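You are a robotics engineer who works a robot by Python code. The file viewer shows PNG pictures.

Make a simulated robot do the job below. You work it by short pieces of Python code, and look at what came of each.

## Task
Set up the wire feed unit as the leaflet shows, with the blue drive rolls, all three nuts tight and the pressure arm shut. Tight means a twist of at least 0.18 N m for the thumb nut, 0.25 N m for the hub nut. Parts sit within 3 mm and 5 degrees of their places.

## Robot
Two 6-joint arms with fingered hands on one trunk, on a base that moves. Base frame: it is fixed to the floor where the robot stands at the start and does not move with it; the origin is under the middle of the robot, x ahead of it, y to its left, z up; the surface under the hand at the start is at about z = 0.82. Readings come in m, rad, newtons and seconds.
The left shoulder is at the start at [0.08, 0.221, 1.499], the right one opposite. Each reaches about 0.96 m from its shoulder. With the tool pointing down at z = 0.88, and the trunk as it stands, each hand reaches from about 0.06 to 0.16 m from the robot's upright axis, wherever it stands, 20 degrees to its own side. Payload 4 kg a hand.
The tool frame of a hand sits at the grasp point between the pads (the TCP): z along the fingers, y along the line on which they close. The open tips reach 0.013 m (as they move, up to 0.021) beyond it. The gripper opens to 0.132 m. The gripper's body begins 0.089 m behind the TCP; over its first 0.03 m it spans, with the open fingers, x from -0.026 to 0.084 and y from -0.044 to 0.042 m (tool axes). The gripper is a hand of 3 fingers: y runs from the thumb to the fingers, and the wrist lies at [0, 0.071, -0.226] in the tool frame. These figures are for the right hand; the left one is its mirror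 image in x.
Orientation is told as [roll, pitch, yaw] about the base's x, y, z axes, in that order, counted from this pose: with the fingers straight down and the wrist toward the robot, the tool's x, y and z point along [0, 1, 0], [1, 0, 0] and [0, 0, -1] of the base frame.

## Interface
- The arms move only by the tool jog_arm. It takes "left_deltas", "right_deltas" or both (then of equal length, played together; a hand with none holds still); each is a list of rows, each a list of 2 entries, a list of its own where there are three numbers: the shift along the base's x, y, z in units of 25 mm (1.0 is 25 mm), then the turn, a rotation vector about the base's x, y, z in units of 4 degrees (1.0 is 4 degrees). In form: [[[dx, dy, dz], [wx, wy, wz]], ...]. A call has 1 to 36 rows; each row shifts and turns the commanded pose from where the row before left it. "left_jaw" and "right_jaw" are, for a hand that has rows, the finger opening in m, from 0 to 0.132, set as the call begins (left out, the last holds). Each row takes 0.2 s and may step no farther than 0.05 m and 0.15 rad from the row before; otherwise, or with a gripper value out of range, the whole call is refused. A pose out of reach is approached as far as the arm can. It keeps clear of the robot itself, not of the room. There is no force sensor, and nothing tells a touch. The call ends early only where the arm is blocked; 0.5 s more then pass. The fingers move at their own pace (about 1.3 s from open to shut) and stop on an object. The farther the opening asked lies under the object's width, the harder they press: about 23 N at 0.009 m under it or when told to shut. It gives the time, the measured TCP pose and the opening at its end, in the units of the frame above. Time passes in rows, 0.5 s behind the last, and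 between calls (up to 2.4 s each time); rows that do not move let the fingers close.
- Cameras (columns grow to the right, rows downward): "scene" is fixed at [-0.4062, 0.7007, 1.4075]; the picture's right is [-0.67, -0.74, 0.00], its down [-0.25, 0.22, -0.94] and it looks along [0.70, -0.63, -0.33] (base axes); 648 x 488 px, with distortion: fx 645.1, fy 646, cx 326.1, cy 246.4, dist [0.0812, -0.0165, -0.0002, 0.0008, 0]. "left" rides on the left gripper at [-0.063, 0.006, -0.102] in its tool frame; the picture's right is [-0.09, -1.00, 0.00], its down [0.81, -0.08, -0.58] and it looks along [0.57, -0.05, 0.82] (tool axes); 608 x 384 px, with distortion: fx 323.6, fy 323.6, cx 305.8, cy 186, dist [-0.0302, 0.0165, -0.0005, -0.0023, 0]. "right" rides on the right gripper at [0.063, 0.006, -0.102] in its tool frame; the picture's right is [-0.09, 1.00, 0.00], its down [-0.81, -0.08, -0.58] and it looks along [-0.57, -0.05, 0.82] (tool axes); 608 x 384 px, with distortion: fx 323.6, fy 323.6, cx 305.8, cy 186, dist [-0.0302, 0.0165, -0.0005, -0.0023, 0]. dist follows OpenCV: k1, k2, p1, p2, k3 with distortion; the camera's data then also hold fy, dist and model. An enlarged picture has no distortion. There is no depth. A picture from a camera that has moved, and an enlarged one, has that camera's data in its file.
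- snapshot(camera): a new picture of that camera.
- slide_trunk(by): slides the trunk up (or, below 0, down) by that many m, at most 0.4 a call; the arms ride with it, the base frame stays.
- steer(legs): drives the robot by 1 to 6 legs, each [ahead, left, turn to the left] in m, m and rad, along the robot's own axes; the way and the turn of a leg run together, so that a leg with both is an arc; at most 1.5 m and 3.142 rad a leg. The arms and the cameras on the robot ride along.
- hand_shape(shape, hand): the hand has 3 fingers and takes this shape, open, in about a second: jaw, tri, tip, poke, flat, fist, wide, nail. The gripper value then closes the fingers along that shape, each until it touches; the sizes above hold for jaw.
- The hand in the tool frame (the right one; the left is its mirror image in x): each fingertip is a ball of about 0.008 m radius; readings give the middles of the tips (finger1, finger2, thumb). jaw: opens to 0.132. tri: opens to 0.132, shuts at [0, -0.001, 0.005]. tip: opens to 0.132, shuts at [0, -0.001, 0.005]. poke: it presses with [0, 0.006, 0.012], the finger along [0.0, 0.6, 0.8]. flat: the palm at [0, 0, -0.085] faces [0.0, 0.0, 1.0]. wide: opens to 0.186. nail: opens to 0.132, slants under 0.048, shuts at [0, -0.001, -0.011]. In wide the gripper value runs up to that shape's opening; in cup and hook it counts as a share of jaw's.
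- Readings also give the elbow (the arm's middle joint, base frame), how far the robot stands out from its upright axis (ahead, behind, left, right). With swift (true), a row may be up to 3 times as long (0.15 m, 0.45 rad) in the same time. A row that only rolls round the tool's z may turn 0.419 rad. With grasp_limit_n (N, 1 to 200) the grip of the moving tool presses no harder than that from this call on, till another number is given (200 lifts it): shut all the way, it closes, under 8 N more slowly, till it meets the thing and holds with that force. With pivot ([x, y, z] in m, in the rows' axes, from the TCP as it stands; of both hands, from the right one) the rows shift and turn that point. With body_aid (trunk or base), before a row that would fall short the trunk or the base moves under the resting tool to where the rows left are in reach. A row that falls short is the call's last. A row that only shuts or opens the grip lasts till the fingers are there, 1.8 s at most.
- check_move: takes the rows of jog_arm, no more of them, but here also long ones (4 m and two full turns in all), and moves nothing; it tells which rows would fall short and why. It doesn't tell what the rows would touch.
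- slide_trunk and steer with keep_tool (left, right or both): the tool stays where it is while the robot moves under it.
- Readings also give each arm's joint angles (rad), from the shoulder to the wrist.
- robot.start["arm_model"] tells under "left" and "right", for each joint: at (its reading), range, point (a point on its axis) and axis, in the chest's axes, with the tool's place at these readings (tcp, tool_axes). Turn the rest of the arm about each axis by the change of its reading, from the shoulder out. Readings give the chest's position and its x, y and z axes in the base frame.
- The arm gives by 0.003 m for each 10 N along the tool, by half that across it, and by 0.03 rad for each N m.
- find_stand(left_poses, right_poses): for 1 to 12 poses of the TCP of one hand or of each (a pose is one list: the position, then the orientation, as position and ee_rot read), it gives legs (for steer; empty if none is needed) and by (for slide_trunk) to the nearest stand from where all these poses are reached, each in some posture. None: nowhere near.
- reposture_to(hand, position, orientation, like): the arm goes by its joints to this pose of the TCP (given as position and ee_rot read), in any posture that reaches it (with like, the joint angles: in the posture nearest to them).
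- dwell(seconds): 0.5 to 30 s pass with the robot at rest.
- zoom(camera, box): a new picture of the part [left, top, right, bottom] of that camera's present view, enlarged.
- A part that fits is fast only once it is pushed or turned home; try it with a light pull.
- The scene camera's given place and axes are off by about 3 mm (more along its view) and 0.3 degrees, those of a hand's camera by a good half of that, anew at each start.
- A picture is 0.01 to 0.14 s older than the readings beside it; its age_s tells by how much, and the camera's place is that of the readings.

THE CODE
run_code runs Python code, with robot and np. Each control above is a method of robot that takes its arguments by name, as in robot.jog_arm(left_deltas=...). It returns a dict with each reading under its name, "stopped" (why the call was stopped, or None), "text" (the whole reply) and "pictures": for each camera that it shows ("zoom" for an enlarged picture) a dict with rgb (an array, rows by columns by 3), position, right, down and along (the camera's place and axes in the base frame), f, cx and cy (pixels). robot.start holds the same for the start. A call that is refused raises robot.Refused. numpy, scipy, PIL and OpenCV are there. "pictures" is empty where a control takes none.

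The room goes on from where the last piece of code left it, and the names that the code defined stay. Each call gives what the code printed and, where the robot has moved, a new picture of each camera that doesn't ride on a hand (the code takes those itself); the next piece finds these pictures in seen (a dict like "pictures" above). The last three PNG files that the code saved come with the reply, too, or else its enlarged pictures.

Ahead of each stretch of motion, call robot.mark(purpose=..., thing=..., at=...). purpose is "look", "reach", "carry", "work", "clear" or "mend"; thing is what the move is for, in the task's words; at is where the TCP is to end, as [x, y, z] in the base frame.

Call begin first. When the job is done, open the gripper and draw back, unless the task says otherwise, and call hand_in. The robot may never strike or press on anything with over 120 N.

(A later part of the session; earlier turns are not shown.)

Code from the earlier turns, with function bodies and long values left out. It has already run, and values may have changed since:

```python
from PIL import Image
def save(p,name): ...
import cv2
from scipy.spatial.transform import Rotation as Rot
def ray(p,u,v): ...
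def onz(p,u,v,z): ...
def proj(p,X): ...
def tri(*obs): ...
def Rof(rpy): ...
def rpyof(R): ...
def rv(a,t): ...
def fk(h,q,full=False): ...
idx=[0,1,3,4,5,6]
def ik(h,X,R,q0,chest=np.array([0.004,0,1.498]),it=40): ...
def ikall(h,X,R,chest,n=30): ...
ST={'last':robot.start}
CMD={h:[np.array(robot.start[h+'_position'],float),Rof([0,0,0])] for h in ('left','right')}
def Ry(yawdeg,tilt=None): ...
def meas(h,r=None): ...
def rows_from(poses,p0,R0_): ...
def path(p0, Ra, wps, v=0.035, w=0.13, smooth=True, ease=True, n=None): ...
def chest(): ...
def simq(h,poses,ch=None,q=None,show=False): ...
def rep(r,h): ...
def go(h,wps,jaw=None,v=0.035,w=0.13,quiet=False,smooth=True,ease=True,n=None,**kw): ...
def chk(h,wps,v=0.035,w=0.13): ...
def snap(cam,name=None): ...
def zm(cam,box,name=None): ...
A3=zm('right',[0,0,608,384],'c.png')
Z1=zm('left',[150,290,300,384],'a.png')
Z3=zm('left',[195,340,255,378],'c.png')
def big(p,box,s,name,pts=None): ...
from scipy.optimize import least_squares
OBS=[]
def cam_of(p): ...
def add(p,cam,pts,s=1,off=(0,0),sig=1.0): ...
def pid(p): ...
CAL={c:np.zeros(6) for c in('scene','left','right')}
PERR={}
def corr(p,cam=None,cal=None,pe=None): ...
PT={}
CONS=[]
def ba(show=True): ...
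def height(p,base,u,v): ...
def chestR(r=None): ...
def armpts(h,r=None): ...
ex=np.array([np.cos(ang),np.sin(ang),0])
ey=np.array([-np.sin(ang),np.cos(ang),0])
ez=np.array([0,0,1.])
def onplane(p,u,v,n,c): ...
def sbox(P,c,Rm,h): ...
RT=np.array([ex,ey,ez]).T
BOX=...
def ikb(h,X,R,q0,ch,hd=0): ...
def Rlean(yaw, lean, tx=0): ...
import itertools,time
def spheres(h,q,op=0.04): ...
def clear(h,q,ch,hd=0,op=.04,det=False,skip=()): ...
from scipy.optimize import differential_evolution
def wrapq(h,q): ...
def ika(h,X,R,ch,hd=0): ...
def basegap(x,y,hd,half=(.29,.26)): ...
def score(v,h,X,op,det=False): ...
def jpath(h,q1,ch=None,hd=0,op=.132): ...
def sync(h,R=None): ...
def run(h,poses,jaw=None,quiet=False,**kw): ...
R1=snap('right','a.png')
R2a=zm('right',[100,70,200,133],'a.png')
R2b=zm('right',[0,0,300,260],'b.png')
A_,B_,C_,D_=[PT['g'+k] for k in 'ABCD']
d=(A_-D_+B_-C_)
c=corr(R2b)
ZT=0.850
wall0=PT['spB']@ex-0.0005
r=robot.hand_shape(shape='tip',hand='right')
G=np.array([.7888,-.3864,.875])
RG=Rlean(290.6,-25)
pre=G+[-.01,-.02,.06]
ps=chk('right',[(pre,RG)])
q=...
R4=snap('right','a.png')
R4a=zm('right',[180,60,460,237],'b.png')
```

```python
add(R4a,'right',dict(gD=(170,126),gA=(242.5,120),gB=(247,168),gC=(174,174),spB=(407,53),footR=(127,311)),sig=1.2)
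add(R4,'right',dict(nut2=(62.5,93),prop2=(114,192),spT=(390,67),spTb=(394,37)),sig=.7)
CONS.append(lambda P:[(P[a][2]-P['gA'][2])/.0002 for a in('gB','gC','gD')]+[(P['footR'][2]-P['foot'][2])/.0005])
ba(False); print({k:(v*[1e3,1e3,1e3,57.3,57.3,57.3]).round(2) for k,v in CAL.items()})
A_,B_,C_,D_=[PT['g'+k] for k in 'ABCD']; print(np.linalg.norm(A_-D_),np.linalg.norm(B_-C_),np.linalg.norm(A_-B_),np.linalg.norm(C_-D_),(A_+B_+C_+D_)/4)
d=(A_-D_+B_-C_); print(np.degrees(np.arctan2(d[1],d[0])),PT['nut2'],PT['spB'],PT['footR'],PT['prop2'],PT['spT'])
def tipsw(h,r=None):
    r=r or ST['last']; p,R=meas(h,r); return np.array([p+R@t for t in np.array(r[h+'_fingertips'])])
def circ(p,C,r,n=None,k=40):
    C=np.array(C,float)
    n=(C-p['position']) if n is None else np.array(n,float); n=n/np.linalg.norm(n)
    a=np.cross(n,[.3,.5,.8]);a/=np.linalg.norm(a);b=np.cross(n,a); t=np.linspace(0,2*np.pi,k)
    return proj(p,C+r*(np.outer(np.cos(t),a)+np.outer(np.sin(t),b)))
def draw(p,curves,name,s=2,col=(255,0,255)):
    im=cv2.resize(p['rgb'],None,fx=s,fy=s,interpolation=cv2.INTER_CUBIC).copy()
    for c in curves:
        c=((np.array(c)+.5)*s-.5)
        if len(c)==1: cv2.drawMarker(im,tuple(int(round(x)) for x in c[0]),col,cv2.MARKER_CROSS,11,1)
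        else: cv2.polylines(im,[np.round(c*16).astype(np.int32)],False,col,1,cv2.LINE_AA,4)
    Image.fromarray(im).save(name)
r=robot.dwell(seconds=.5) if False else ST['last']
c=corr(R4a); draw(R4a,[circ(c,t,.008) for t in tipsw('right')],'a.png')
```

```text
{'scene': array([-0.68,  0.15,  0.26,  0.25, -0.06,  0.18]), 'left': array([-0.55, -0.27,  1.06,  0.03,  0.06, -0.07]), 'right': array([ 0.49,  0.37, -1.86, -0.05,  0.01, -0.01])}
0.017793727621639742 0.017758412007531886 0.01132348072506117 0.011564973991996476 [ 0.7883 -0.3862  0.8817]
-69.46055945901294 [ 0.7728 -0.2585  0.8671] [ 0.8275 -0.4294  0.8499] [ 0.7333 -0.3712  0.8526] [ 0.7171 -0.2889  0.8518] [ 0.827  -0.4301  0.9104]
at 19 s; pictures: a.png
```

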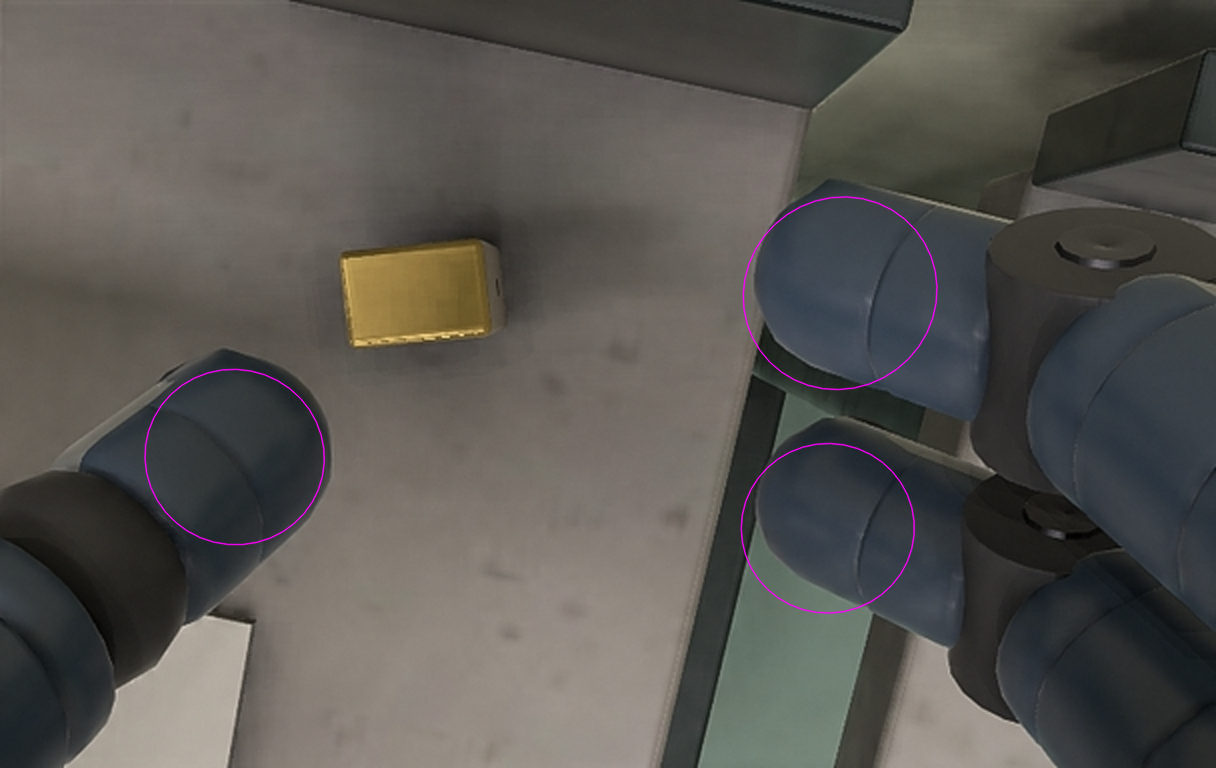

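```python
def mount(h,pic,r=None):
    p,R=meas(h,r); return R.T@(pic['position']-p), R.T@np.array([pic['right'],pic['down'],pic['along']]).T
print(mount('right',R4),mount('right',A3,robot.start),mount('left',snap('left')))
R4b=zm('right',[180,60,460,237]); print(R4b['position'],R4a['position'],R4b['age_s'],R4a['age_s'])
c=corr(R4a); draw(R4b,[circ(c,t,.008) for t in tipsw('right')],'a.png')
```

```text
(array([ 0.0633,  0.0063, -0.1018]), array([[-0.0914, -0.8141, -0.5735],
       [ 0.9958, -0.0745, -0.0528],
       [ 0.0002, -0.5758,  0.8177]])) (array([ 0.0619,  0.007 , -0.1001]), array([[-0.0914, -0.8151, -0.572 ],
       [ 0.9958, -0.0736, -0.0543],
       [ 0.0021, -0.5746,  0.8184]])) (array([-0.0619,  0.0061, -0.1028]), array([[-0.0951,  0.8147,  0.5721],
       [-0.9954, -0.079 , -0.053 ],
       [ 0.002 , -0.5746,  0.8184]]))
[ 0.7943 -0.4077  1.053 ] [ 0.7943 -0.4077  1.053 ] 0.053 0.053
at 19 s; pictures: a.png
```

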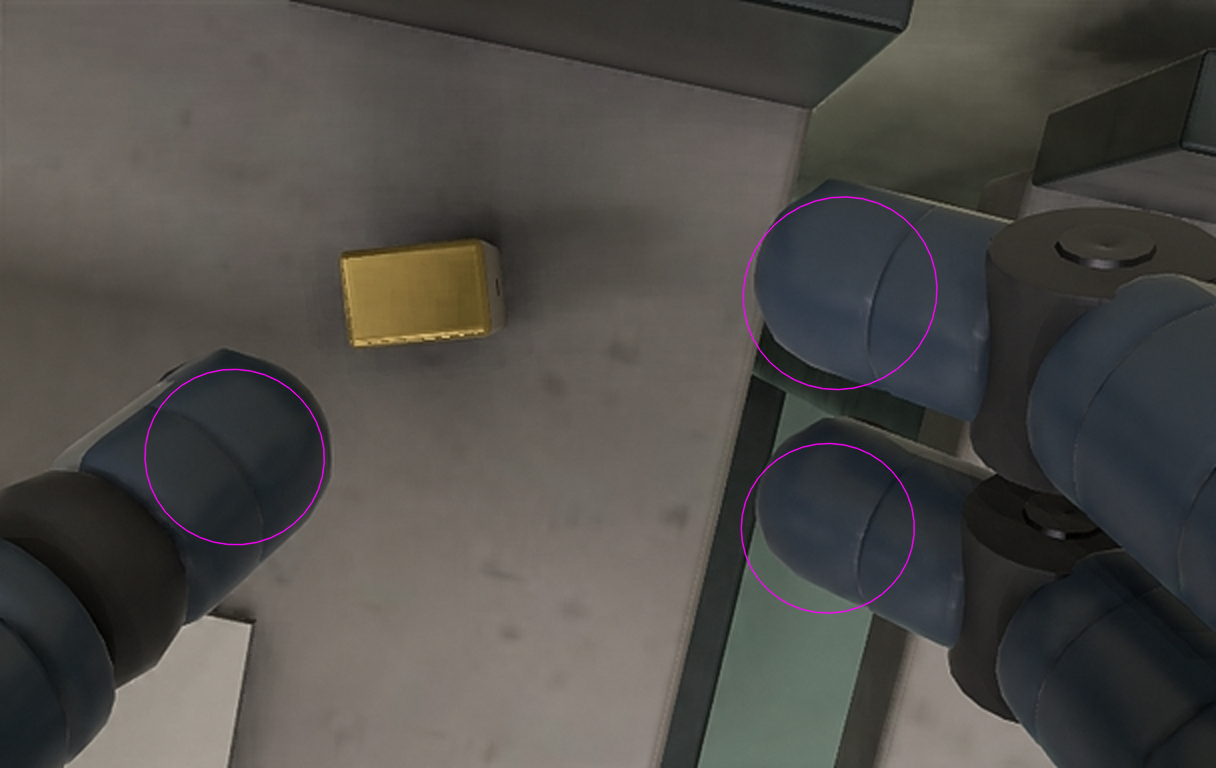

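```python
def orth(M):
    U,_,Vt=np.linalg.svd(M); return U@Vt
MNT={'right':(np.array([.0627,.0062,-.1018]),orth(np.array([[-.0928,.9957,0],[-.8143,-.0759,-.5755],[-.573,-.0534,.8178]]).T))}
MNT['left']=(MNT['right'][0]*[-1,1,1],orth(np.array([[-.0928,-.9957,0],[.8143,-.0759,-.5755],[.573,-.0534,.8178]]).T))
def toolcam(p,h,cal=None):
    q=dict(p); q['position']=MNT[h][0]; q['right'],q['down'],q['along']=MNT[h][1].T
    return corr(q,h,cal,np.zeros(6))
def toolpose(p,h):
    q=corr(p,h,np.zeros(6)); Rc=np.array([q['right'],q['down'],q['along']]).T; R=Rc@MNT[h][1].T
    return q['position']-R@MNT[h][0],R
TIPOBS=[]
import inspect
def ba(show=True,only=None):
    names=sorted({o[2] for o in OBS}); names=[n for n in names if len({pid(o[0]) for o in OBS if o[2]==n})>1]
    ob=[o for o in OBS if o[2] in names]
    pids=sorted({pid(o[0]) for o in ob if o[1]!='scene'})
    X0=[PT[n] if n in PT else tri(*[(o[0],o[3],o[4]) for o in ob if o[2]==n])[0] for n in names]
    cams=['scene','left','right']
    x0=np.r_[np.concatenate([CAL[c] for c in cams]),np.concatenate([PERR.get(k,np.zeros(6)) for k in pids]),np.concatenate(X0)]
    sg={'scene':np.r_[.003,.003,.006,[.0052]*3],'left':np.r_[.0018,.0018,.003,[.003]*3],'right':np.r_[.0018,.0018,.003,[.003]*3]}; sp=np.r_[[.0004]*3,[.0012]*3]
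    pics={}
    for o in ob: pics.setdefault(id(o[0]),[]).append(o)
    cache={}
    def f(x,det=False):
        C={c:x[6*i:6*i+6] for i,c in enumerate(cams)}; E={k:x[18+6*i:24+6*i] for i,k in enumerate(pids)}
        P=dict(zip(names,x[18+6*len(pids):].reshape(-1,3))); res=[];dd=[]
        for kk,os_ in pics.items():
            p,cam=os_[0][:2]; pe=E.get(pid(p),np.zeros(6)); XX=np.array([P[o[2]] for o in os_]); key=(kk,(C[cam]+pe).tobytes(),XX.tobytes())
            if key not in cache:
                uv=proj(corr(p,cam,C[cam],pe),XX); cache[key]=(uv-np.array([[o[3],o[4]] for o in os_]))/np.array([[o[5]] for o in os_])
            e=cache[key]; res.append(e.ravel())
            if det: dd+=[(cam,o[2],ee.round(1)) for o,ee in zip(os_,e) if np.abs(ee).max()>2.5]
        for p,h,T,uv,s in TIPOBS: res.append(((proj(toolcam(p,h,C[h]),T)-uv)/s).ravel())
        res+= [C[c]/sg[c] for c in cams]+[E[k]/sp for k in pids]+[np.atleast_1d(c(P)) for c in CONS]
        if det: return C,E,P,dd
        return np.concatenate(res)
    s=least_squares(f,x0,x_scale=0.001,loss='soft_l1',f_scale=2.0,max_nfev=15)
    C,E,P,dd=f(s.x,True); CAL.update(C);PERR.update(E);PT.update(P)
    print('cost',round(s.cost,1),dd)
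    for c in cams: print(c,(C[c][:3]*1000).round(1),np.degrees(C[c][3:]).round(2),end='; ')
    print()
    if show:
        for n in (only or names): print(' ',n,P[n])
TIPOBS.append((R4a,'right',np.array([[.012,.0271,.0047],[-.012,.0271,.0047],[0,-.0273,.0046]]),(np.array([[851,283],[843,515],[242,449]])+.5)/2-.5,3.0))
ba(only=['gA','gB','gC','gD','nut2','spB','footR'])
A_,B_,C_,D_=[PT['g'+k] for k in 'ABCD']; Gtop=(A_+B_+C_+D_)/4; print(Gtop, toolpose(R4,'right')[0],CMD['right'][0])
RG=Rlean(290.5,-22)
G=np.array([Gtop[0],Gtop[1],Gtop[2]-.0065])-RG@[0,0,.0047]; print(G)
ps=chk('right',[(G+[0,0,.025],RG),(G,RG)],v=.02)
q=np.array(ST['last']['right_joint angles'])
for P,Q in ps:
    q,e,m=ik('right',P,Q,q,chest()); print(P,clear('right',q,chest(),op=.034,det=True)[:2],round(m,2))
```

```text
cost 30.4 []
scene [-0.5  0.3  0.6] [ 0.24 -0.06  0.2 ]; left [-1.1 -0.5  1.3] [ 0.04  0.08 -0.06]; right [-0.3  0.7 -1.8] [-0.09  0.04  0.  ]; 
  gA [ 0.7962 -0.3921  0.8816]
  gB [ 0.7856 -0.3959  0.8817]
  gC [ 0.7792 -0.3793  0.8816]
  gD [ 0.7901 -0.3754  0.8815]
  nut2 [ 0.7723 -0.258   0.867 ]
  spB [ 0.8269 -0.4288  0.8498]
  footR [ 0.7327 -0.3707  0.8525]
[ 0.7878 -0.3857  0.8816] [ 0.7792 -0.4064  0.9342] [ 0.7788 -0.4064  0.935 ]
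[ 0.7861 -0.3863  0.8794]
5 (array([ 0.3699,  0.8369,  0.    ,  0.5817,  0.7392, -1.6764,  0.6852]), np.float64(0.186), np.float64(0.0))
every row is in reach
right fingertips at the last pose, as now bent (base frame): [[0.807, -0.407, 0.879], [0.786, -0.415, 0.87], [0.778, -0.36, 0.876]]
[ 0.7805 -0.4018  0.9281] [(0.0286, 'splash', 'tip'), (0.0302, 'wall', 'cam')] 0.19
[ 0.7835 -0.3936  0.9155] [(0.0201, 'splash', 'tip'), (0.024, 'wall', 'cam')] 0.22
[ 0.7857 -0.3875  0.9016] [(0.017, 'splash', 'tip'), (0.0191, 'wall', 'cam')] 0.26
[ 0.7861 -0.3863  0.8864] [(0.0165, 'splash', 'tip'), (0.0185, 'wall', 'cam')] 0.31
[ 0.7861 -0.3863  0.8794] [(0.0165, 'splash', 'tip'), (0.0185, 'wall', 'cam')] 0.33
at 19 s; pictures: scene
```

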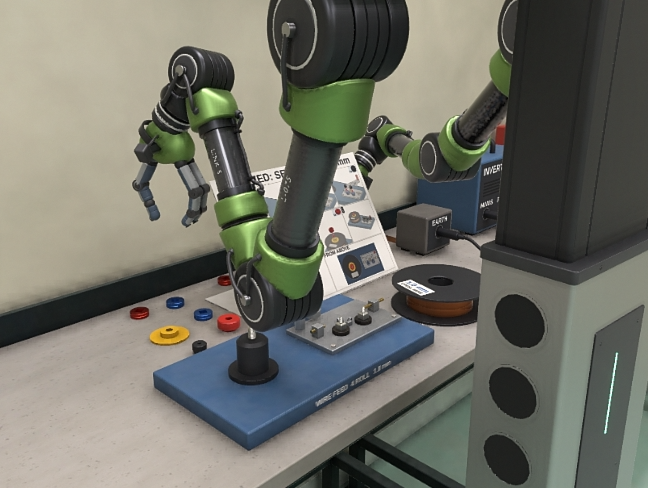

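```python
wall0=PT['spB']@ex
BOX['splash']=(ex*(wall0+.02)+ez*(ZT+.03),RT,np.array([.02,3,.031])); BOX['wall']=(ex*(wall0+.122)+ez*1.5,RT,np.array([.1,3,2]))
N2=PT['nut2'].copy()
def nutpose(yaw,lean,tx):
    R=Rlean(yaw,lean,tx); T=np.array([[.012,.0165,.0047],[-.012,.0165,.0047],[0,-.019,.0047]])@R.T
    z=ZT+.0088-T[:,2].min(); m=(T[:2].mean(0)*.53+T[2]*.47)
    return np.array([N2[0]-m[0],N2[1]-m[1],z]),R,np.ptp(T[:,2])
def score2(v,h,det=False,sp=.007):
    X,R,spread=nutpose(*v[4:]); s=score(v,h,X,.03,det)
    return (s,round(spread,4),X) if det else s+max(0,spread-sp)*5
t0=time.time()
for h,yr,yw in (('right',(-.12,.3),(0,180)),('right',(-.12,.3),(200,400)),('right',(-1.1,-.12),(200,400)),('left',(-1.1,-.3),(200,330))):
    s=differential_evolution(score2,[(-.1,.22),yr,(-1.2,1.2),(1.15,1.586),yw,(-20,20),(-14,14)],args=(h,),popsize=12,maxiter=60,seed=3,polish=False,tol=0)
    print(h,s.x.round(2),round(s.fun,4),score2(s.x,h,True),time.time()-t0)
```

```text
right [  0.07   0.02   0.79   1.59  65.72  -0.4  -10.57] -0.0047 (([(0.0074, 'wall', 'wrist'), (0.0075, 'leaf', 'fore'), (0.0088, 'splash', 'knuckle'), (0.0301, 'prop', 'f2')], array([ 1.08,  0.64,  0.39, -0.55, -1.17, -1.19]), np.float64(0.35), np.float64(0.038)), np.float64(0.0066), array([ 0.772 , -0.2587,  0.8669])) 22.232314109802246
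right [  0.1    0.08   0.38   1.57 396.98   5.15  -9.39] -0.0012 (([(0.0033, 'leaf', 'fore'), (0.0037, 'splash', 'f2'), (0.0041, 'prop', 'knuckle'), (0.0053, 'wall', 'wrist')], array([ 0.6 ,  0.66,  0.41, -0.45, -1.4 , -0.68]), np.float64(0.37), np.float64(0.043)), np.float64(0.0069), array([ 0.7716, -0.2581,  0.8665])) 45.28924250602722
right [  0.06  -0.13   0.71   1.58 313.67  -1.23 -10.53] -0.0003 (([(0.0028, 'leaf', 'fore'), (0.0032, 'wall', 'wrist'), (0.0061, 'splash', 'knuckle'), (0.0387, 'table', 'tip')], array([ 0.76,  0.62,  0.43,  0.36, -1.44,  0.63]), np.float64(0.4), np.float64(0.066)), np.float64(0.0067), array([ 0.7717, -0.2576,  0.8669])) 67.65957808494568
left [  0.14  -0.78  -0.42   1.25 301.27 -17.03   5.6 ] -0.0078 (([(0.0126, 'leaf', 'fore'), (0.0126, 'prop', 'cam'), (0.0126, 'splash', 'knuckle'), (0.0254, 'table', 'elbow')], array([ 0.89,  0.49,  1.61, -0.83, -1.76, -1.72]), np.float64(0.24), np.float64(0.033)), np.float64(0.007), array([ 0.7714, -0.2593,  0.8684])) 87.72540044784546
at 19 s; pictures: none, as the robot has not moved
```

```python
def hold(h,jaw,n=2,**kw):
    return run(h,[(CMD[h][0].copy(),CMD[h][1].copy()) for _ in range(n)],jaw=jaw,**kw)
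robot.mark(purpose='reach',thing='brass wire guide',at=G.tolist())
run('right',ps)
R5=zm('right',[180,80,460,257],'a.png')
hold('right',0.0,n=1,grasp_limit_n=14)
print(ST['last']['right_fingertips'])
R6=zm('right',[180,80,460,257],'b.png')
```

```text
t=20.1 right p=[ 0.787  -0.3869  0.8813] rpy=[ 22.06   0.11 -69.39] open=0.0347 errmm=[ 0.9 -0.6  1.9] erot=[ 0.13 -0.01  0.11] stop=None chest=[0.0624, -0.0325, 1.3993] q=[ 0.372  0.803  0.66   0.747 -1.707  0.707]
t=21.8 right p=[ 0.7871 -0.3867  0.8809] rpy=[ 22.06   0.11 -69.5 ] open=0.0131 errmm=[ 1.  -0.4  1.5] erot=[ 0.13 -0.02  0.  ] stop=None chest=[0.0623, -0.0324, 1.3992] q=[ 0.37   0.803  0.658  0.745 -1.705  0.707]
[[0.0128, 0.0094, 0.004], [-0.0115, 0.0168, 0.006], [0.0004, -0.012, 0.0035]]
at 22 s; pictures: scene, a.png, b.png
```

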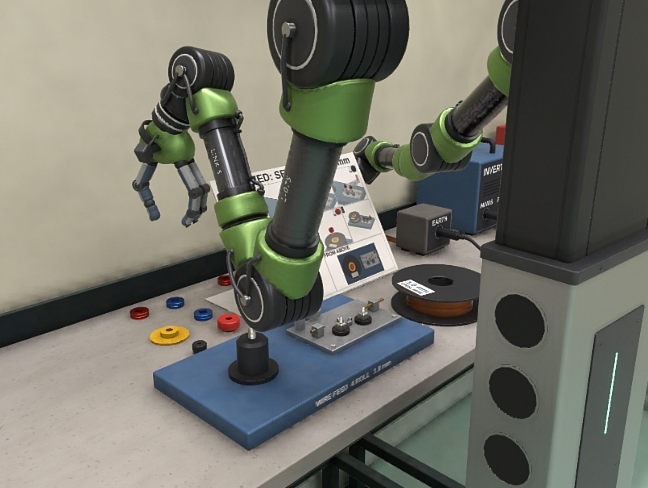

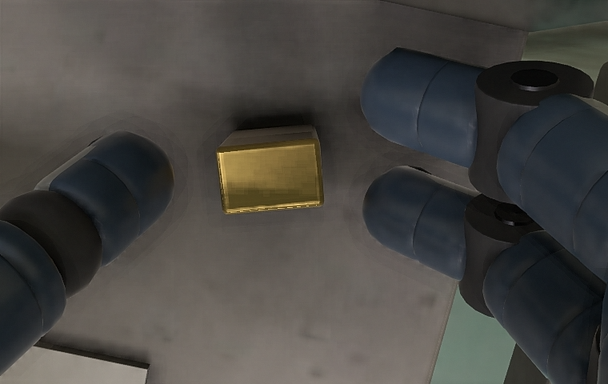

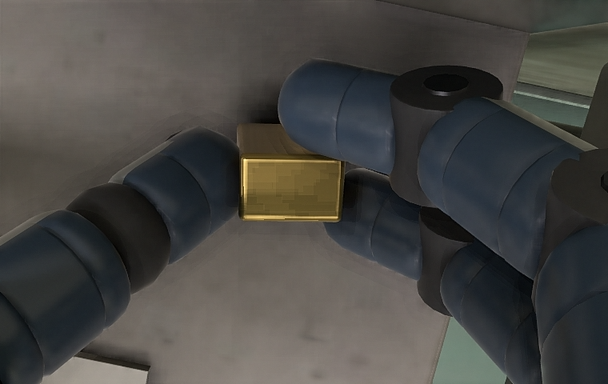

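```python
robot.mark(purpose='carry',thing='brass wire guide',at=[.362,-.04,.92])
go('right',[(G+[-.004,-.004,.03],RG)],v=.01)
print(ST['last']['right_fingertips'])
R7=zm('right',[180,80,460,257],'a.png')
R7b=zm('right',[260,110,380,186],'b.png')
```

```text
t=23.3 right p=[ 0.7835 -0.3901  0.9094] rpy=[ 22.06   0.11 -69.5 ] open=0.0114 errmm=[ 1.4  0.2 -0. ] erot=[ 0.13 -0.02  0.  ] stop=None chest=[0.0623, -0.0325, 1.3992] q=[ 0.379  0.768  0.812  0.759 -1.796  0.784]
[[0.0115, 0.0079, 0.0025], [-0.0115, 0.0168, 0.006], [-0.0002, -0.011, 0.0031]]
at 23 s; pictures: scene, a.png, b.png
```

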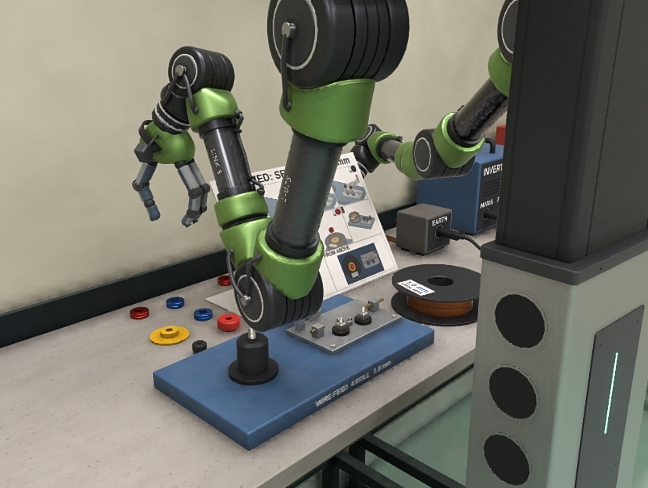

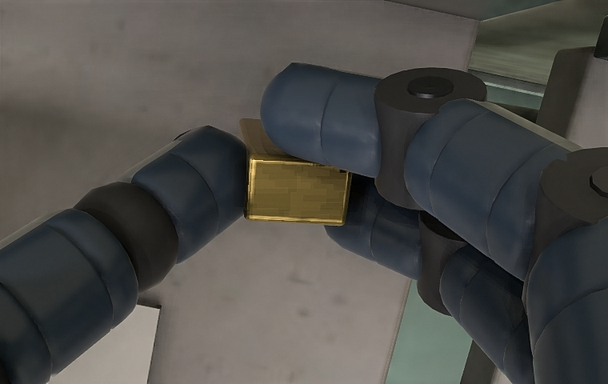

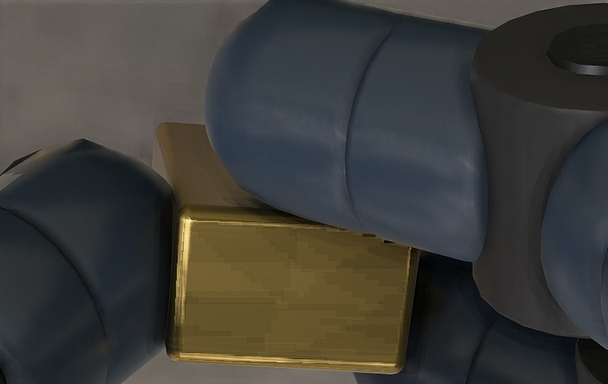

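```python
def fitpose(cam,model,uv,T0,R0_,prior=None):
    def f(x):
        Rm=Rot.from_rotvec(x[3:]).as_matrix()@R0_
        r=(proj(cam,np.array(model)@Rm.T+T0+x[:3])-np.array(uv)).ravel()
        return np.r_[r,x/prior] if prior is not None else r
    s=least_squares(f,np.zeros(6),x_scale=[.001]*3+[.02]*3)
    return T0+s.x[:3],Rot.from_rotvec(s.x[3:]).as_matrix()@R0_,s.fun.round(1)
# guide frame: origin top centre, y long axis (toward the fingers), z down, x toward the wall
gx,gy,gh=.0057,.0088,.0315
tc=toolcam(R7b,'right')
model=[[gx,-gy,0],[-gx,-gy,0],[-gx,gy,0],[gx,-gy,gh]]
uv=[[178,206],[167,361],[404,374],[157,122]]
Rg0=RG.T@Ry(290.5)
Tg,Rg,res=fitpose(tc,model,uv,np.array([0,.003,-.002]),Rg0,prior=np.r_[[.003]*3,[.2]*3]); print(Tg,np.degrees(Rot.from_matrix(Rg@Rg0.T).as_rotvec()),res)
print('guide down axis in base',RG@Rg[:,2],'long',RG@Rg[:,1])
def boxedges(T,Rm,hx,hy,h):
    V=np.array([[hx,-hy,0],[hx,hy,0],[-hx,hy,0],[-hx,-hy,0],[hx,-hy,0]]); W=V+[0,0,h]
    return [V@Rm.T+T,W@Rm.T+T]+[np.array([V[i],W[i]])@Rm.T+T for i in range(4)]
draw(R7b,[proj(tc,e) for e in boxedges(Tg,Rg,gx,gy,gh)],'a.png')
```

```text
[ 0.0009  0.0048 -0.0043] [ 2.9446  6.5636 11.8234] [ 0.4  0.7 -0.9 -0.5  0.4 -0.3  0.   0.1  0.3  0.6 -0.8  0.3  0.6  1. ]
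guide down axis in base [ 0.0764  0.1502 -0.9857] long [ 0.1894 -0.9728 -0.1335]
at 23 s; pictures: a.png
```

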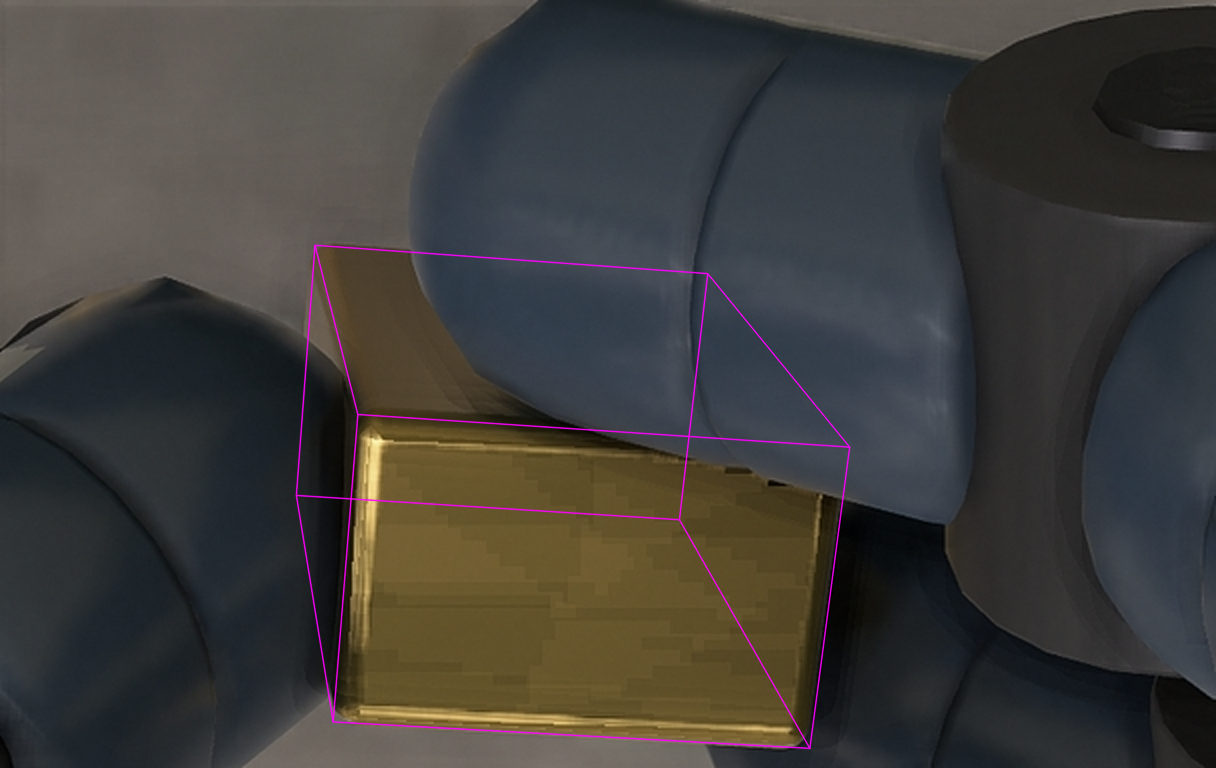

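```python
Rw=Ry(274); RI=Rw@Rg.T; print(np.degrees(rpyof(RI)))
PK=np.array([.362,-.04,.8875])
def toolfor(bottom,Rw=Rw): return np.array(bottom)+[0,0,gh]-(Rw@Rg.T)@Tg
for cz in (1.4,1.45,1.5,1.55,1.586):
    for dz in (0,.06):
        q,o=ika('right',toolfor(PK+[0,0,dz]),RI,np.array([.063,-.032,cz])); qq,m=wrapq('right',q); print(cz,dz,q[idx].round(2),round(m,2),clear('right',q,np.array([.063,-.032,cz]),op=.02,det=True,skip=('unit',))[:2])
def simc(h,ps,ch=None,q=None,op=.03,hd=0,skip=(),every=1):
    ch=chest() if ch is None else np.array(ch); q=np.array(ST['last'][h+'_joint angles'] if q is None else q,float)
    for i,(P,Q) in enumerate(ps):
        q,e,m=ikb(h,P,Q,q,ch,hd)
        if i%every==0 or i==len(ps)-1: print(P.round(3),q[idx].round(2),'m',round(m,2),'e',round(e,4),clear(h,q,ch,hd,op=op,det=True,skip=skip)[:2])
    return q
ps=path(*CMD['right'],[([.76,-.44,.945],Rlean(282,-25)),([.66,-.47,.97],Rlean(265,-25)),([.54,-.44,.97],Rlean(255,-25))])
q=simc('right',ps)
```

```text
[ 14.8217  -6.5421 -75.7062]
1.4 0 [-0.73 -0.34  2.33  0.41 -1.51  2.02] 0.24 [(0.0878, 'table', 'tip'), (0.0917, 'handle', 'cam')]
1.4 0.06 [-0.73 -0.26  2.46  0.42 -1.7   2.1 ] 0.11 [(0.1152, 'handle', 'tip'), (0.121, 'hub', 'knuckle')]
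1.45 0 [-0.73 -0.38  2.2   0.42 -1.37  1.95] 0.36 [(0.0878, 'table', 'tip'), (0.0917, 'handle', 'cam')]
1.45 0.06 [-0.73 -0.33  2.35  0.41 -1.54  2.03] 0.21 [(0.1152, 'handle', 'tip'), (0.1212, 'hub', 'knuckle')]
1.5 0 [-0.73 -0.39  2.07  0.44 -1.23  1.89] 0.5 [(0.0878, 'table', 'tip'), (0.0916, 'handle', 'cam')]
1.5 0.06 [-0.73 -0.37  2.23  0.42 -1.39  1.97] 0.34 [(0.1152, 'handle', 'tip'), (0.1213, 'hub', 'knuckle')]
1.55 0 [-0.73 -0.38  1.91  0.47 -1.1   1.82] 0.65 [(0.0878, 'table', 'tip'), (0.0916, 'handle', 'cam')]
1.55 0.06 [-0.73 -0.39  2.09  0.43 -1.26  1.9 ] 0.47 [(0.1152, 'handle', 'tip'), (0.1214, 'hub', 'knuckle')]
1.586 0 [-0.73 -0.36  1.79  0.49 -1.01  1.77] 0.77 [(0.0878, 'table', 'tip'), (0.0916, 'handle', 'cam')]
1.586 0.06 [-0.73 -0.38  1.99  0.45 -1.16  1.85] 0.58 [(0.1152, 'handle', 'tip'), (0.1215, 'hub', 'knuckle')]
[ 0.776 -0.404  0.919] [ 0.4   0.75  0.86  0.77 -1.8   0.81] m 0.21 e 0.0 [(0.0299, 'splash', 'tip'), (0.0313, 'wall', 'cam')]
[ 0.764 -0.429  0.937] [ 0.45  0.7   1.    0.8  -1.83  0.88] m 0.18 e 0.0 [(0.0413, 'leaf', 'palm'), (0.048, 'wall', 'cam')]
[ 0.741 -0.446  0.95 ] [ 0.49  0.61  1.18  0.83 -1.85  0.99] m 0.16 e 0.0 [(0.0366, 'leaf', 'palm'), (0.0693, 'earth', 'knuckle')]
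[ 0.711 -0.455  0.957] [ 0.52  0.52  1.36  0.84 -1.87  1.09] m 0.14 e 0.0 [(0.0359, 'leaf', 'palm'), (0.0646, 'earth', 'f2')]
[ 0.68  -0.464  0.965] [ 0.56  0.44  1.51  0.85 -1.88  1.18] m 0.13 e 0.0 [(0.031, 'leaf', 'f1'), (0.0638, 'earth', 'f2')]
[ 0.649 -0.466  0.97 ] [ 0.59  0.36  1.66  0.86 -1.89  1.26] m 0.12 e 0.0 [(0.0256, 'leaf', 'knuckle'), (0.0676, 'earth', 'f2')]
[ 0.617 -0.459  0.97 ] [ 0.61  0.27  1.78  0.86 -1.9   1.31] m 0.11 e 0.0 [(0.0244, 'leaf', 'knuckle'), (0.0763, 'earth', 'f2')]
[ 0.586 -0.451  0.97 ] [ 0.63  0.18  1.9   0.86 -1.9   1.35] m 0.1 e 0.0 [(0.0343, 'leaf', 'f2'), (0.0718, 'spool', 'elbow')]
[ 0.554 -0.444  0.97 ] [ 0.66  0.1   2.01  0.86 -1.9   1.38] m 0.1 e 0.0 [(0.0492, 'leaf', 'f2'), (0.0718, 'spool', 'elbow')]
[ 0.54 -0.44  0.97] [ 0.67  0.06  2.06  0.86 -1.9   1.39] m 0.1 e 0.0 [(0.0574, 'leaf', 'tip'), (0.0741, 'spool', 'elbow')]
at 23 s; pictures: none, as the robot has not moved
```

```python
ps=path(*CMD['right'],[([.76,-.45,.94],Rlean(282,-25)),([.65,-.48,.96],Rlean(265,-25)),([.48,-.43,.96],Rlean(255,-22))])
run('right',ps)
print(ST['last']['right_fingertips'])
def trunk(by,keep=None):
    r0=ST['last']; r=robot.slide_trunk(by=by,**({'keep_tool':keep} if keep else {})); ST['last']=r
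    for h in('left','right'):
        if keep not in (h,'both'): CMD[h][0]=CMD[h][0]+[0,0,by]
    print('trunk',r['chest position'],r['stopped']); return r
trunk(.15); rep(ST['last'],'right'); rep(ST['last'],'left')
R8=snap('right','a.png')
```

```text
t=26.3 right p=[ 0.4794 -0.4292  0.9598] rpy=[  22.     -0.11 -105.08] open=0.0105 errmm=[-0.6  0.8 -0.2] erot=[-0.11  0.03 -0.08] stop=None chest=[0.0617, -0.0308, 1.399] q=[ 0.75  -0.058  2.185  0.881 -1.998  1.381]
[[0.0122, 0.0082, 0.004], [-0.0114, 0.0156, 0.0051], [-0.0002, -0.011, 0.0031]]
trunk [0.0624, -0.0319, 1.5468] None
t=28.7 right p=[ 0.4813 -0.4286  1.1097] rpy=[  21.89    0.   -105.08] open=0.0105 errmm=[ 1.3  1.4 -0.3] erot=[ 0.03  0.11 -0.08] stop=None chest=[0.0624, -0.0319, 1.5468] q=[ 0.749 -0.052  2.187  0.883 -2.004  1.388]
t=28.7 left p=[0.5273 0.2032 1.2553] rpy=[   0.06    0.46 -151.83] open=0.0498 errmm=[-1.   1.4 -1.8] erot=[-0.    0.    0.06] stop=None chest=[0.0624, -0.0319, 1.5468] q=[-0.063  0.262  2.414 -0.387 -2.018 -2.873]
at 29 s; pictures: scene, a.png
```

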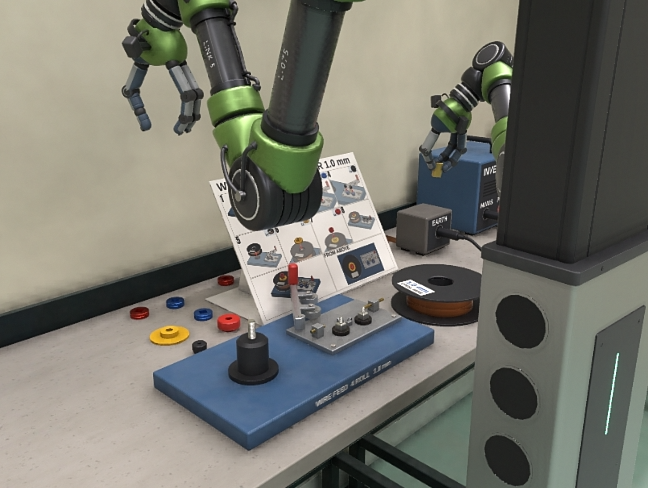

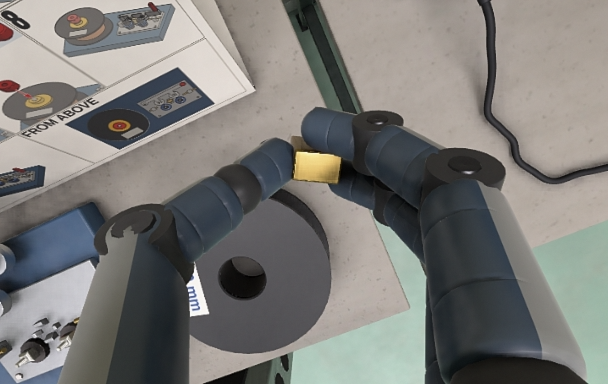

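```python
R8a=zm('right',[150,170,400,384],'b.png')
R8b=zm('right',[70,55,230,156],'c.png')
X=toolfor(PK+[-.028,0,.055])
ps=path(*CMD['right'],[([.42,-.25,1.03],Rlean(262,-18)),(X,RI)])
q=simc('right',ps,every=3,skip=('unit',))
run('right',ps)
print(ST['last']['right_fingertips'])
R9=snap('right','a.png')
```

```text
[ 0.475 -0.414  1.103] [ 0.72 -0.09  2.2   0.87 -1.98  1.38] m 0.03 e 0.0 [(0.1692, 'leaf', 'tip'), (0.1831, 'spool', 'tip')]
[ 0.445 -0.324  1.063] [ 0.52 -0.31  2.27  0.79 -1.82  1.38] m 0.18 e 0.0 [(0.1411, 'spool', 'tip'), (0.1665, 'prop', 'tip')]
[ 0.413 -0.234  1.025] [ 0.21 -0.48  2.28  0.71 -1.58  1.45] m 0.28 e 0.0 [(0.1041, 'spool', 'tip'), (0.1749, 'handle', 'knuckle')]
[ 0.376 -0.142  0.999] [-0.28 -0.54  2.26  0.58 -1.34  1.65] m 0.31 e 0.0 [(0.1012, 'spool', 'tip'), (0.1366, 'handle', 'f2')]
[ 0.339 -0.05   0.973] [-0.76 -0.46  2.15  0.42 -1.21  1.94] m 0.42 e 0.0 [(0.1305, 'hub', 'knuckle'), (0.1395, 'handle', 'tip')]
[ 0.333 -0.036  0.969] [-0.81 -0.44  2.13  0.4  -1.2   1.98] m 0.44 e 0.0 [(0.1172, 'hub', 'knuckle'), (0.1426, 'table', 'tip')]
Traceback (most recent call last):
  File "code44", line 7, in <module>
    run('right',ps)
    ~~~^^^^^^^^^^^^
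  File "code30", line 12, in run
    if 'every row is in reach' not in t: raise RuntimeError(t)
                                         ^^^^^^^^^^^^^^^^^^^^^
RuntimeError: right hand would fall short: row 6, 7, 8, 9, 10, 11, 12, 13, 14 (row 6: the arm would meet the robot's body; short by 0.006 m and 0.0 rad; another posture of the arm reaches the last pose; with body_aid the robot looks for a place from which the rows are in reach)
right fingertips at the last pose, as now bent (base frame): [[0.347, -0.04, 0.969], [0.327, -0.054, 0.963], [0.331, -0.024, 0.965]]
at 29 s; pictures: scene, b.png, c.png
```

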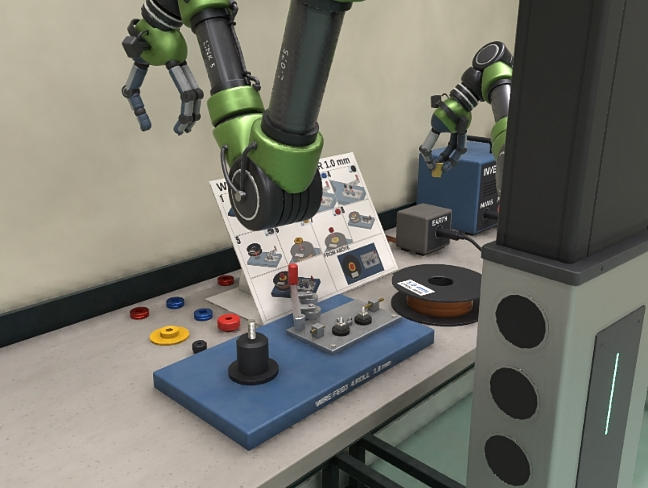

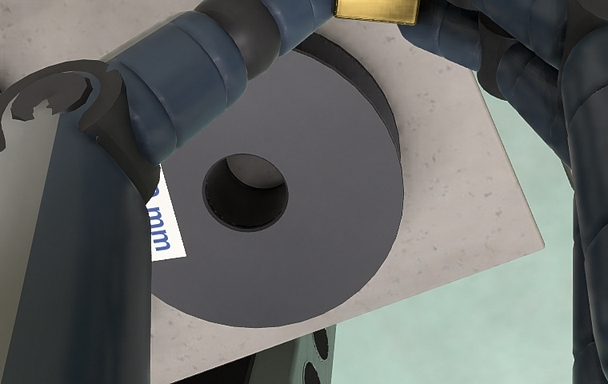

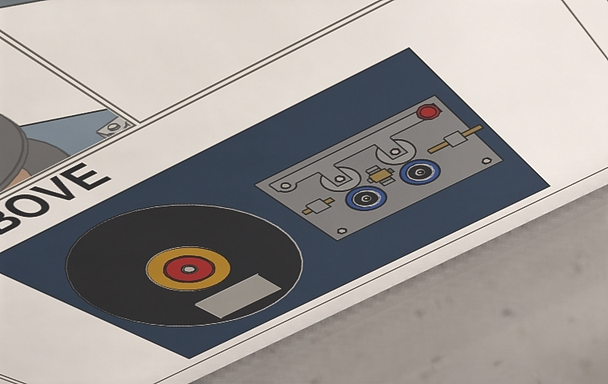

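```python
def test(h,ps):
    t=robot.check_move(**{h+'_deltas':rows_from(ps[:36],*CMD[h])})['text']; print(len(ps),t.split('\n')[0])
for wp in ([([.48,-.25,1.02],Rlean(255,-15)),([.43,-.10,.985],Rlean(270,-15)),(X,RI)],
           [([.48,-.25,1.0],Rlean(255,-15)),([.42,-.08,.975],Rlean(275,-15)),(toolfor(PK+[0,0,.04]),RI),(toolfor(PK),RI)]):
    ps=path(*CMD['right'],wp); test('right',ps); simc('right',ps,every=2,skip=('unit',))
```

```text
15 every row is in reach
[ 0.48  -0.413  1.102] [ 0.7  -0.08  2.19  0.86 -1.96  1.4 ] m 0.04 e 0.0 [(0.1637, 'leaf', 'tip'), (0.1803, 'prop', 'tip')]
[ 0.48  -0.352  1.071] [ 0.53 -0.19  2.2   0.79 -1.82  1.46] m 0.18 e 0.0 [(0.1408, 'prop', 'tip'), (0.1451, 'leaf', 'tip')]
[ 0.48  -0.291  1.04 ] [ 0.33 -0.26  2.18  0.72 -1.66  1.56] m 0.35 e 0.0 [(0.1202, 'spool', 'tip'), (0.1262, 'prop', 'tip')]
[ 0.473 -0.229  1.015] [ 0.12 -0.3   2.14  0.67 -1.52  1.65] m 0.42 e 0.0 [(0.0949, 'spool', 'tip'), (0.1174, 'leaf', 'tip')]
[ 0.452 -0.165  1.   ] [-0.1  -0.35  2.14  0.64 -1.41  1.7 ] m 0.43 e 0.0 [(0.0875, 'spool', 'tip'), (0.0928, 'handle', 'f2')]
[ 0.428 -0.103  0.986] [-0.33 -0.37  2.11  0.6  -1.3   1.78] m 0.46 e 0.0 [(0.0713, 'handle', 'f2'), (0.1162, 'spool', 'f2')]
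[ 0.374 -0.063  0.976] [-0.6  -0.42  2.13  0.49 -1.23  1.87] m 0.44 e 0.0 [(0.1105, 'handle', 'tip'), (0.1453, 'spool', 'f2')]
[ 0.333 -0.036  0.969] [-0.81 -0.44  2.13  0.4  -1.2   1.98] m 0.44 e 0.0 [(0.1172, 'hub', 'knuckle'), (0.1426, 'table', 'tip')]
16 every row is in reach
[ 0.48  -0.414  1.1  ] [ 0.71 -0.08  2.18  0.86 -1.96  1.39] m 0.04 e 0.0 [(0.1632, 'leaf', 'tip'), (0.1803, 'prop', 'tip')]
[ 0.48  -0.357  1.066] [ 0.55 -0.19  2.18  0.79 -1.82  1.44] m 0.19 e 0.0 [(0.1398, 'prop', 'tip'), (0.1428, 'leaf', 'tip')]
[ 0.48  -0.3    1.031] [ 0.36 -0.26  2.15  0.73 -1.65  1.51] m 0.35 e 0.0 [(0.1104, 'spool', 'tip'), (0.1224, 'leaf', 'tip')]
[ 0.476 -0.242  1.   ] [ 0.16 -0.3   2.09  0.68 -1.49  1.61] m 0.47 e 0.0 [(0.0801, 'spool', 'tip'), (0.1071, 'leaf', 'tip')]
[ 0.455 -0.179  0.99 ] [-0.04 -0.35  2.1   0.66 -1.42  1.64] m 0.46 e 0.0 [(0.0724, 'spool', 'tip'), (0.0977, 'handle', 'knuckle')]
[ 0.433 -0.117  0.98 ] [-0.27 -0.36  2.09  0.63 -1.33  1.7 ] m 0.48 e 0.0 [(0.0713, 'handle', 'f2'), (0.1024, 'spool', 'f2')]
[ 0.398 -0.064  0.967] [-0.52 -0.37  2.06  0.55 -1.26  1.78] m 0.5 e 0.0 [(0.0884, 'handle', 'tip'), (0.1385, 'spool', 'f2')]
[ 0.361 -0.036  0.929] [-0.73 -0.38  1.97  0.46 -1.15  1.85] m 0.6 e 0.0 [(0.1003, 'handle', 'cam'), (0.1027, 'table', 'tip')]
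[ 0.361 -0.036  0.914] [-0.73 -0.38  1.92  0.47 -1.11  1.83] m 0.64 e 0.0 [(0.0876, 'table', 'tip'), (0.0925, 'handle', 'cam')]
at 29 s; pictures: scene
```

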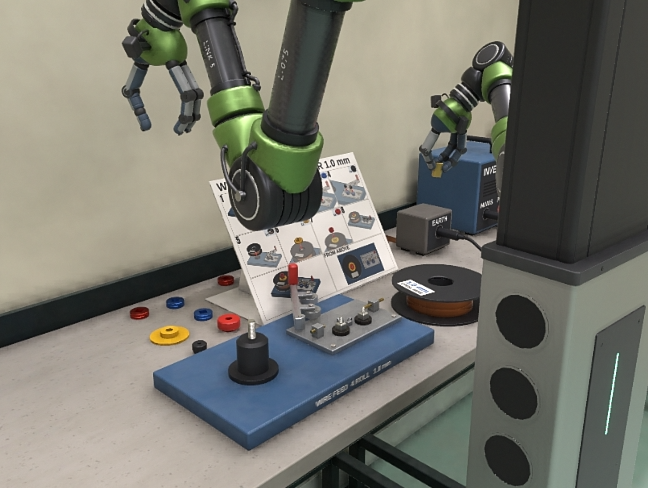

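```python
X=toolfor(PK+[-.024,0,.045])
ps=path(*CMD['right'],[([.48,-.25,1.02],Rlean(255,-15)),([.42,-.09,.985],Rlean(272,-15)),(X,RI)])
run('right',ps)
print(ST['last']['right_fingertips'])
R9=snap('right','a.png')
R9a=zm('right',[200,40,440,192],'b.png')
S9=zm('scene',[315,275,395,345],'c.png')
```

```text
t=33.0 right p=[ 0.3362 -0.0337  0.9589] rpy=[ 15.01  -6.42 -76.09] open=0.0113 errmm=[-1.   2.2 -0.2] erot=[ 0.17 -0.15 -0.36] stop=None chest=[0.0615, -0.0311, 1.5453] q=[-0.817 -0.443  2.101  0.403 -1.164  1.965]
[[0.0116, 0.0053, 0.0025], [-0.0116, 0.0155, 0.0041], [-0.0006, -0.0118, 0.0035]]
at 33 s; pictures: scene, a.png, b.png, c.png
```

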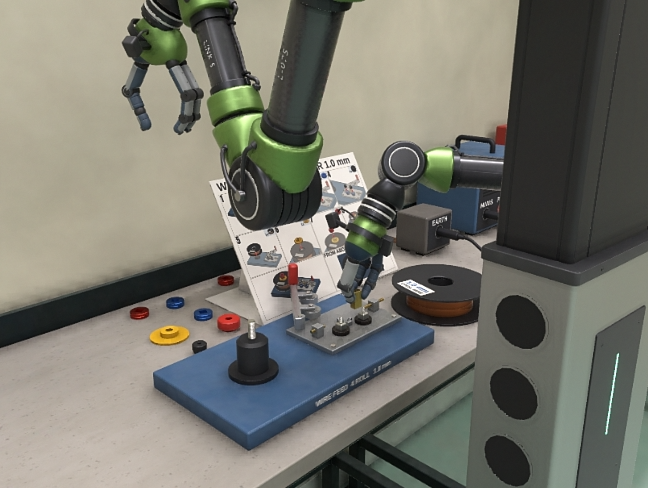

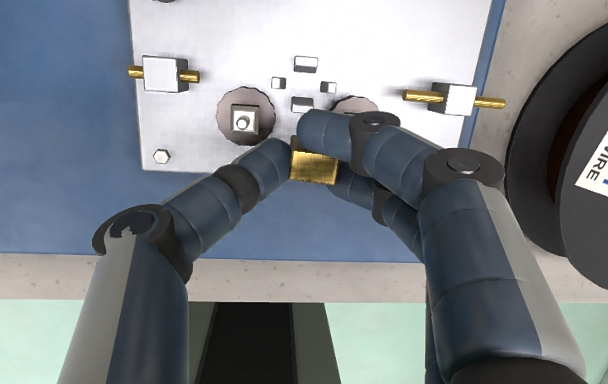

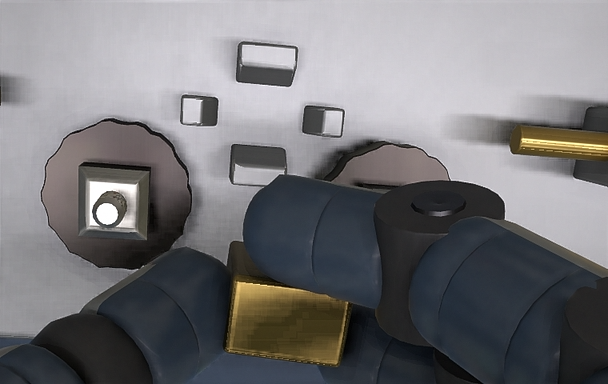

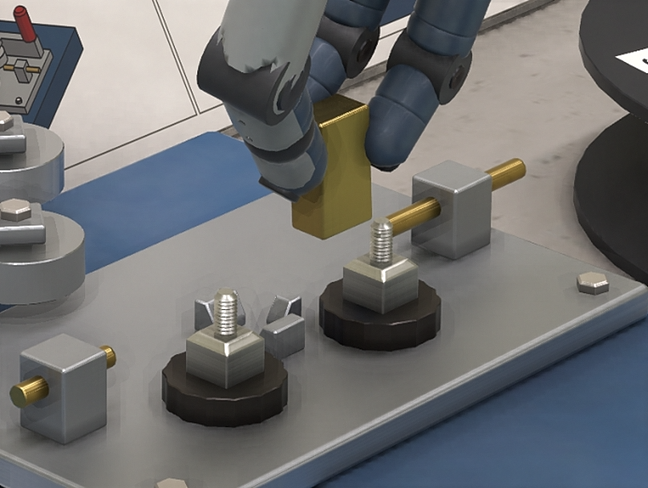

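```python
R9b=zm('right',[260,50,360,113],'a.png')
R9c=zm('right',[262,125,362,188],'b.png')
S9b=zm('scene',[338,280,378,330],'c.png')
```

```text
at 33 s; pictures: a.png, b.png, c.png
```

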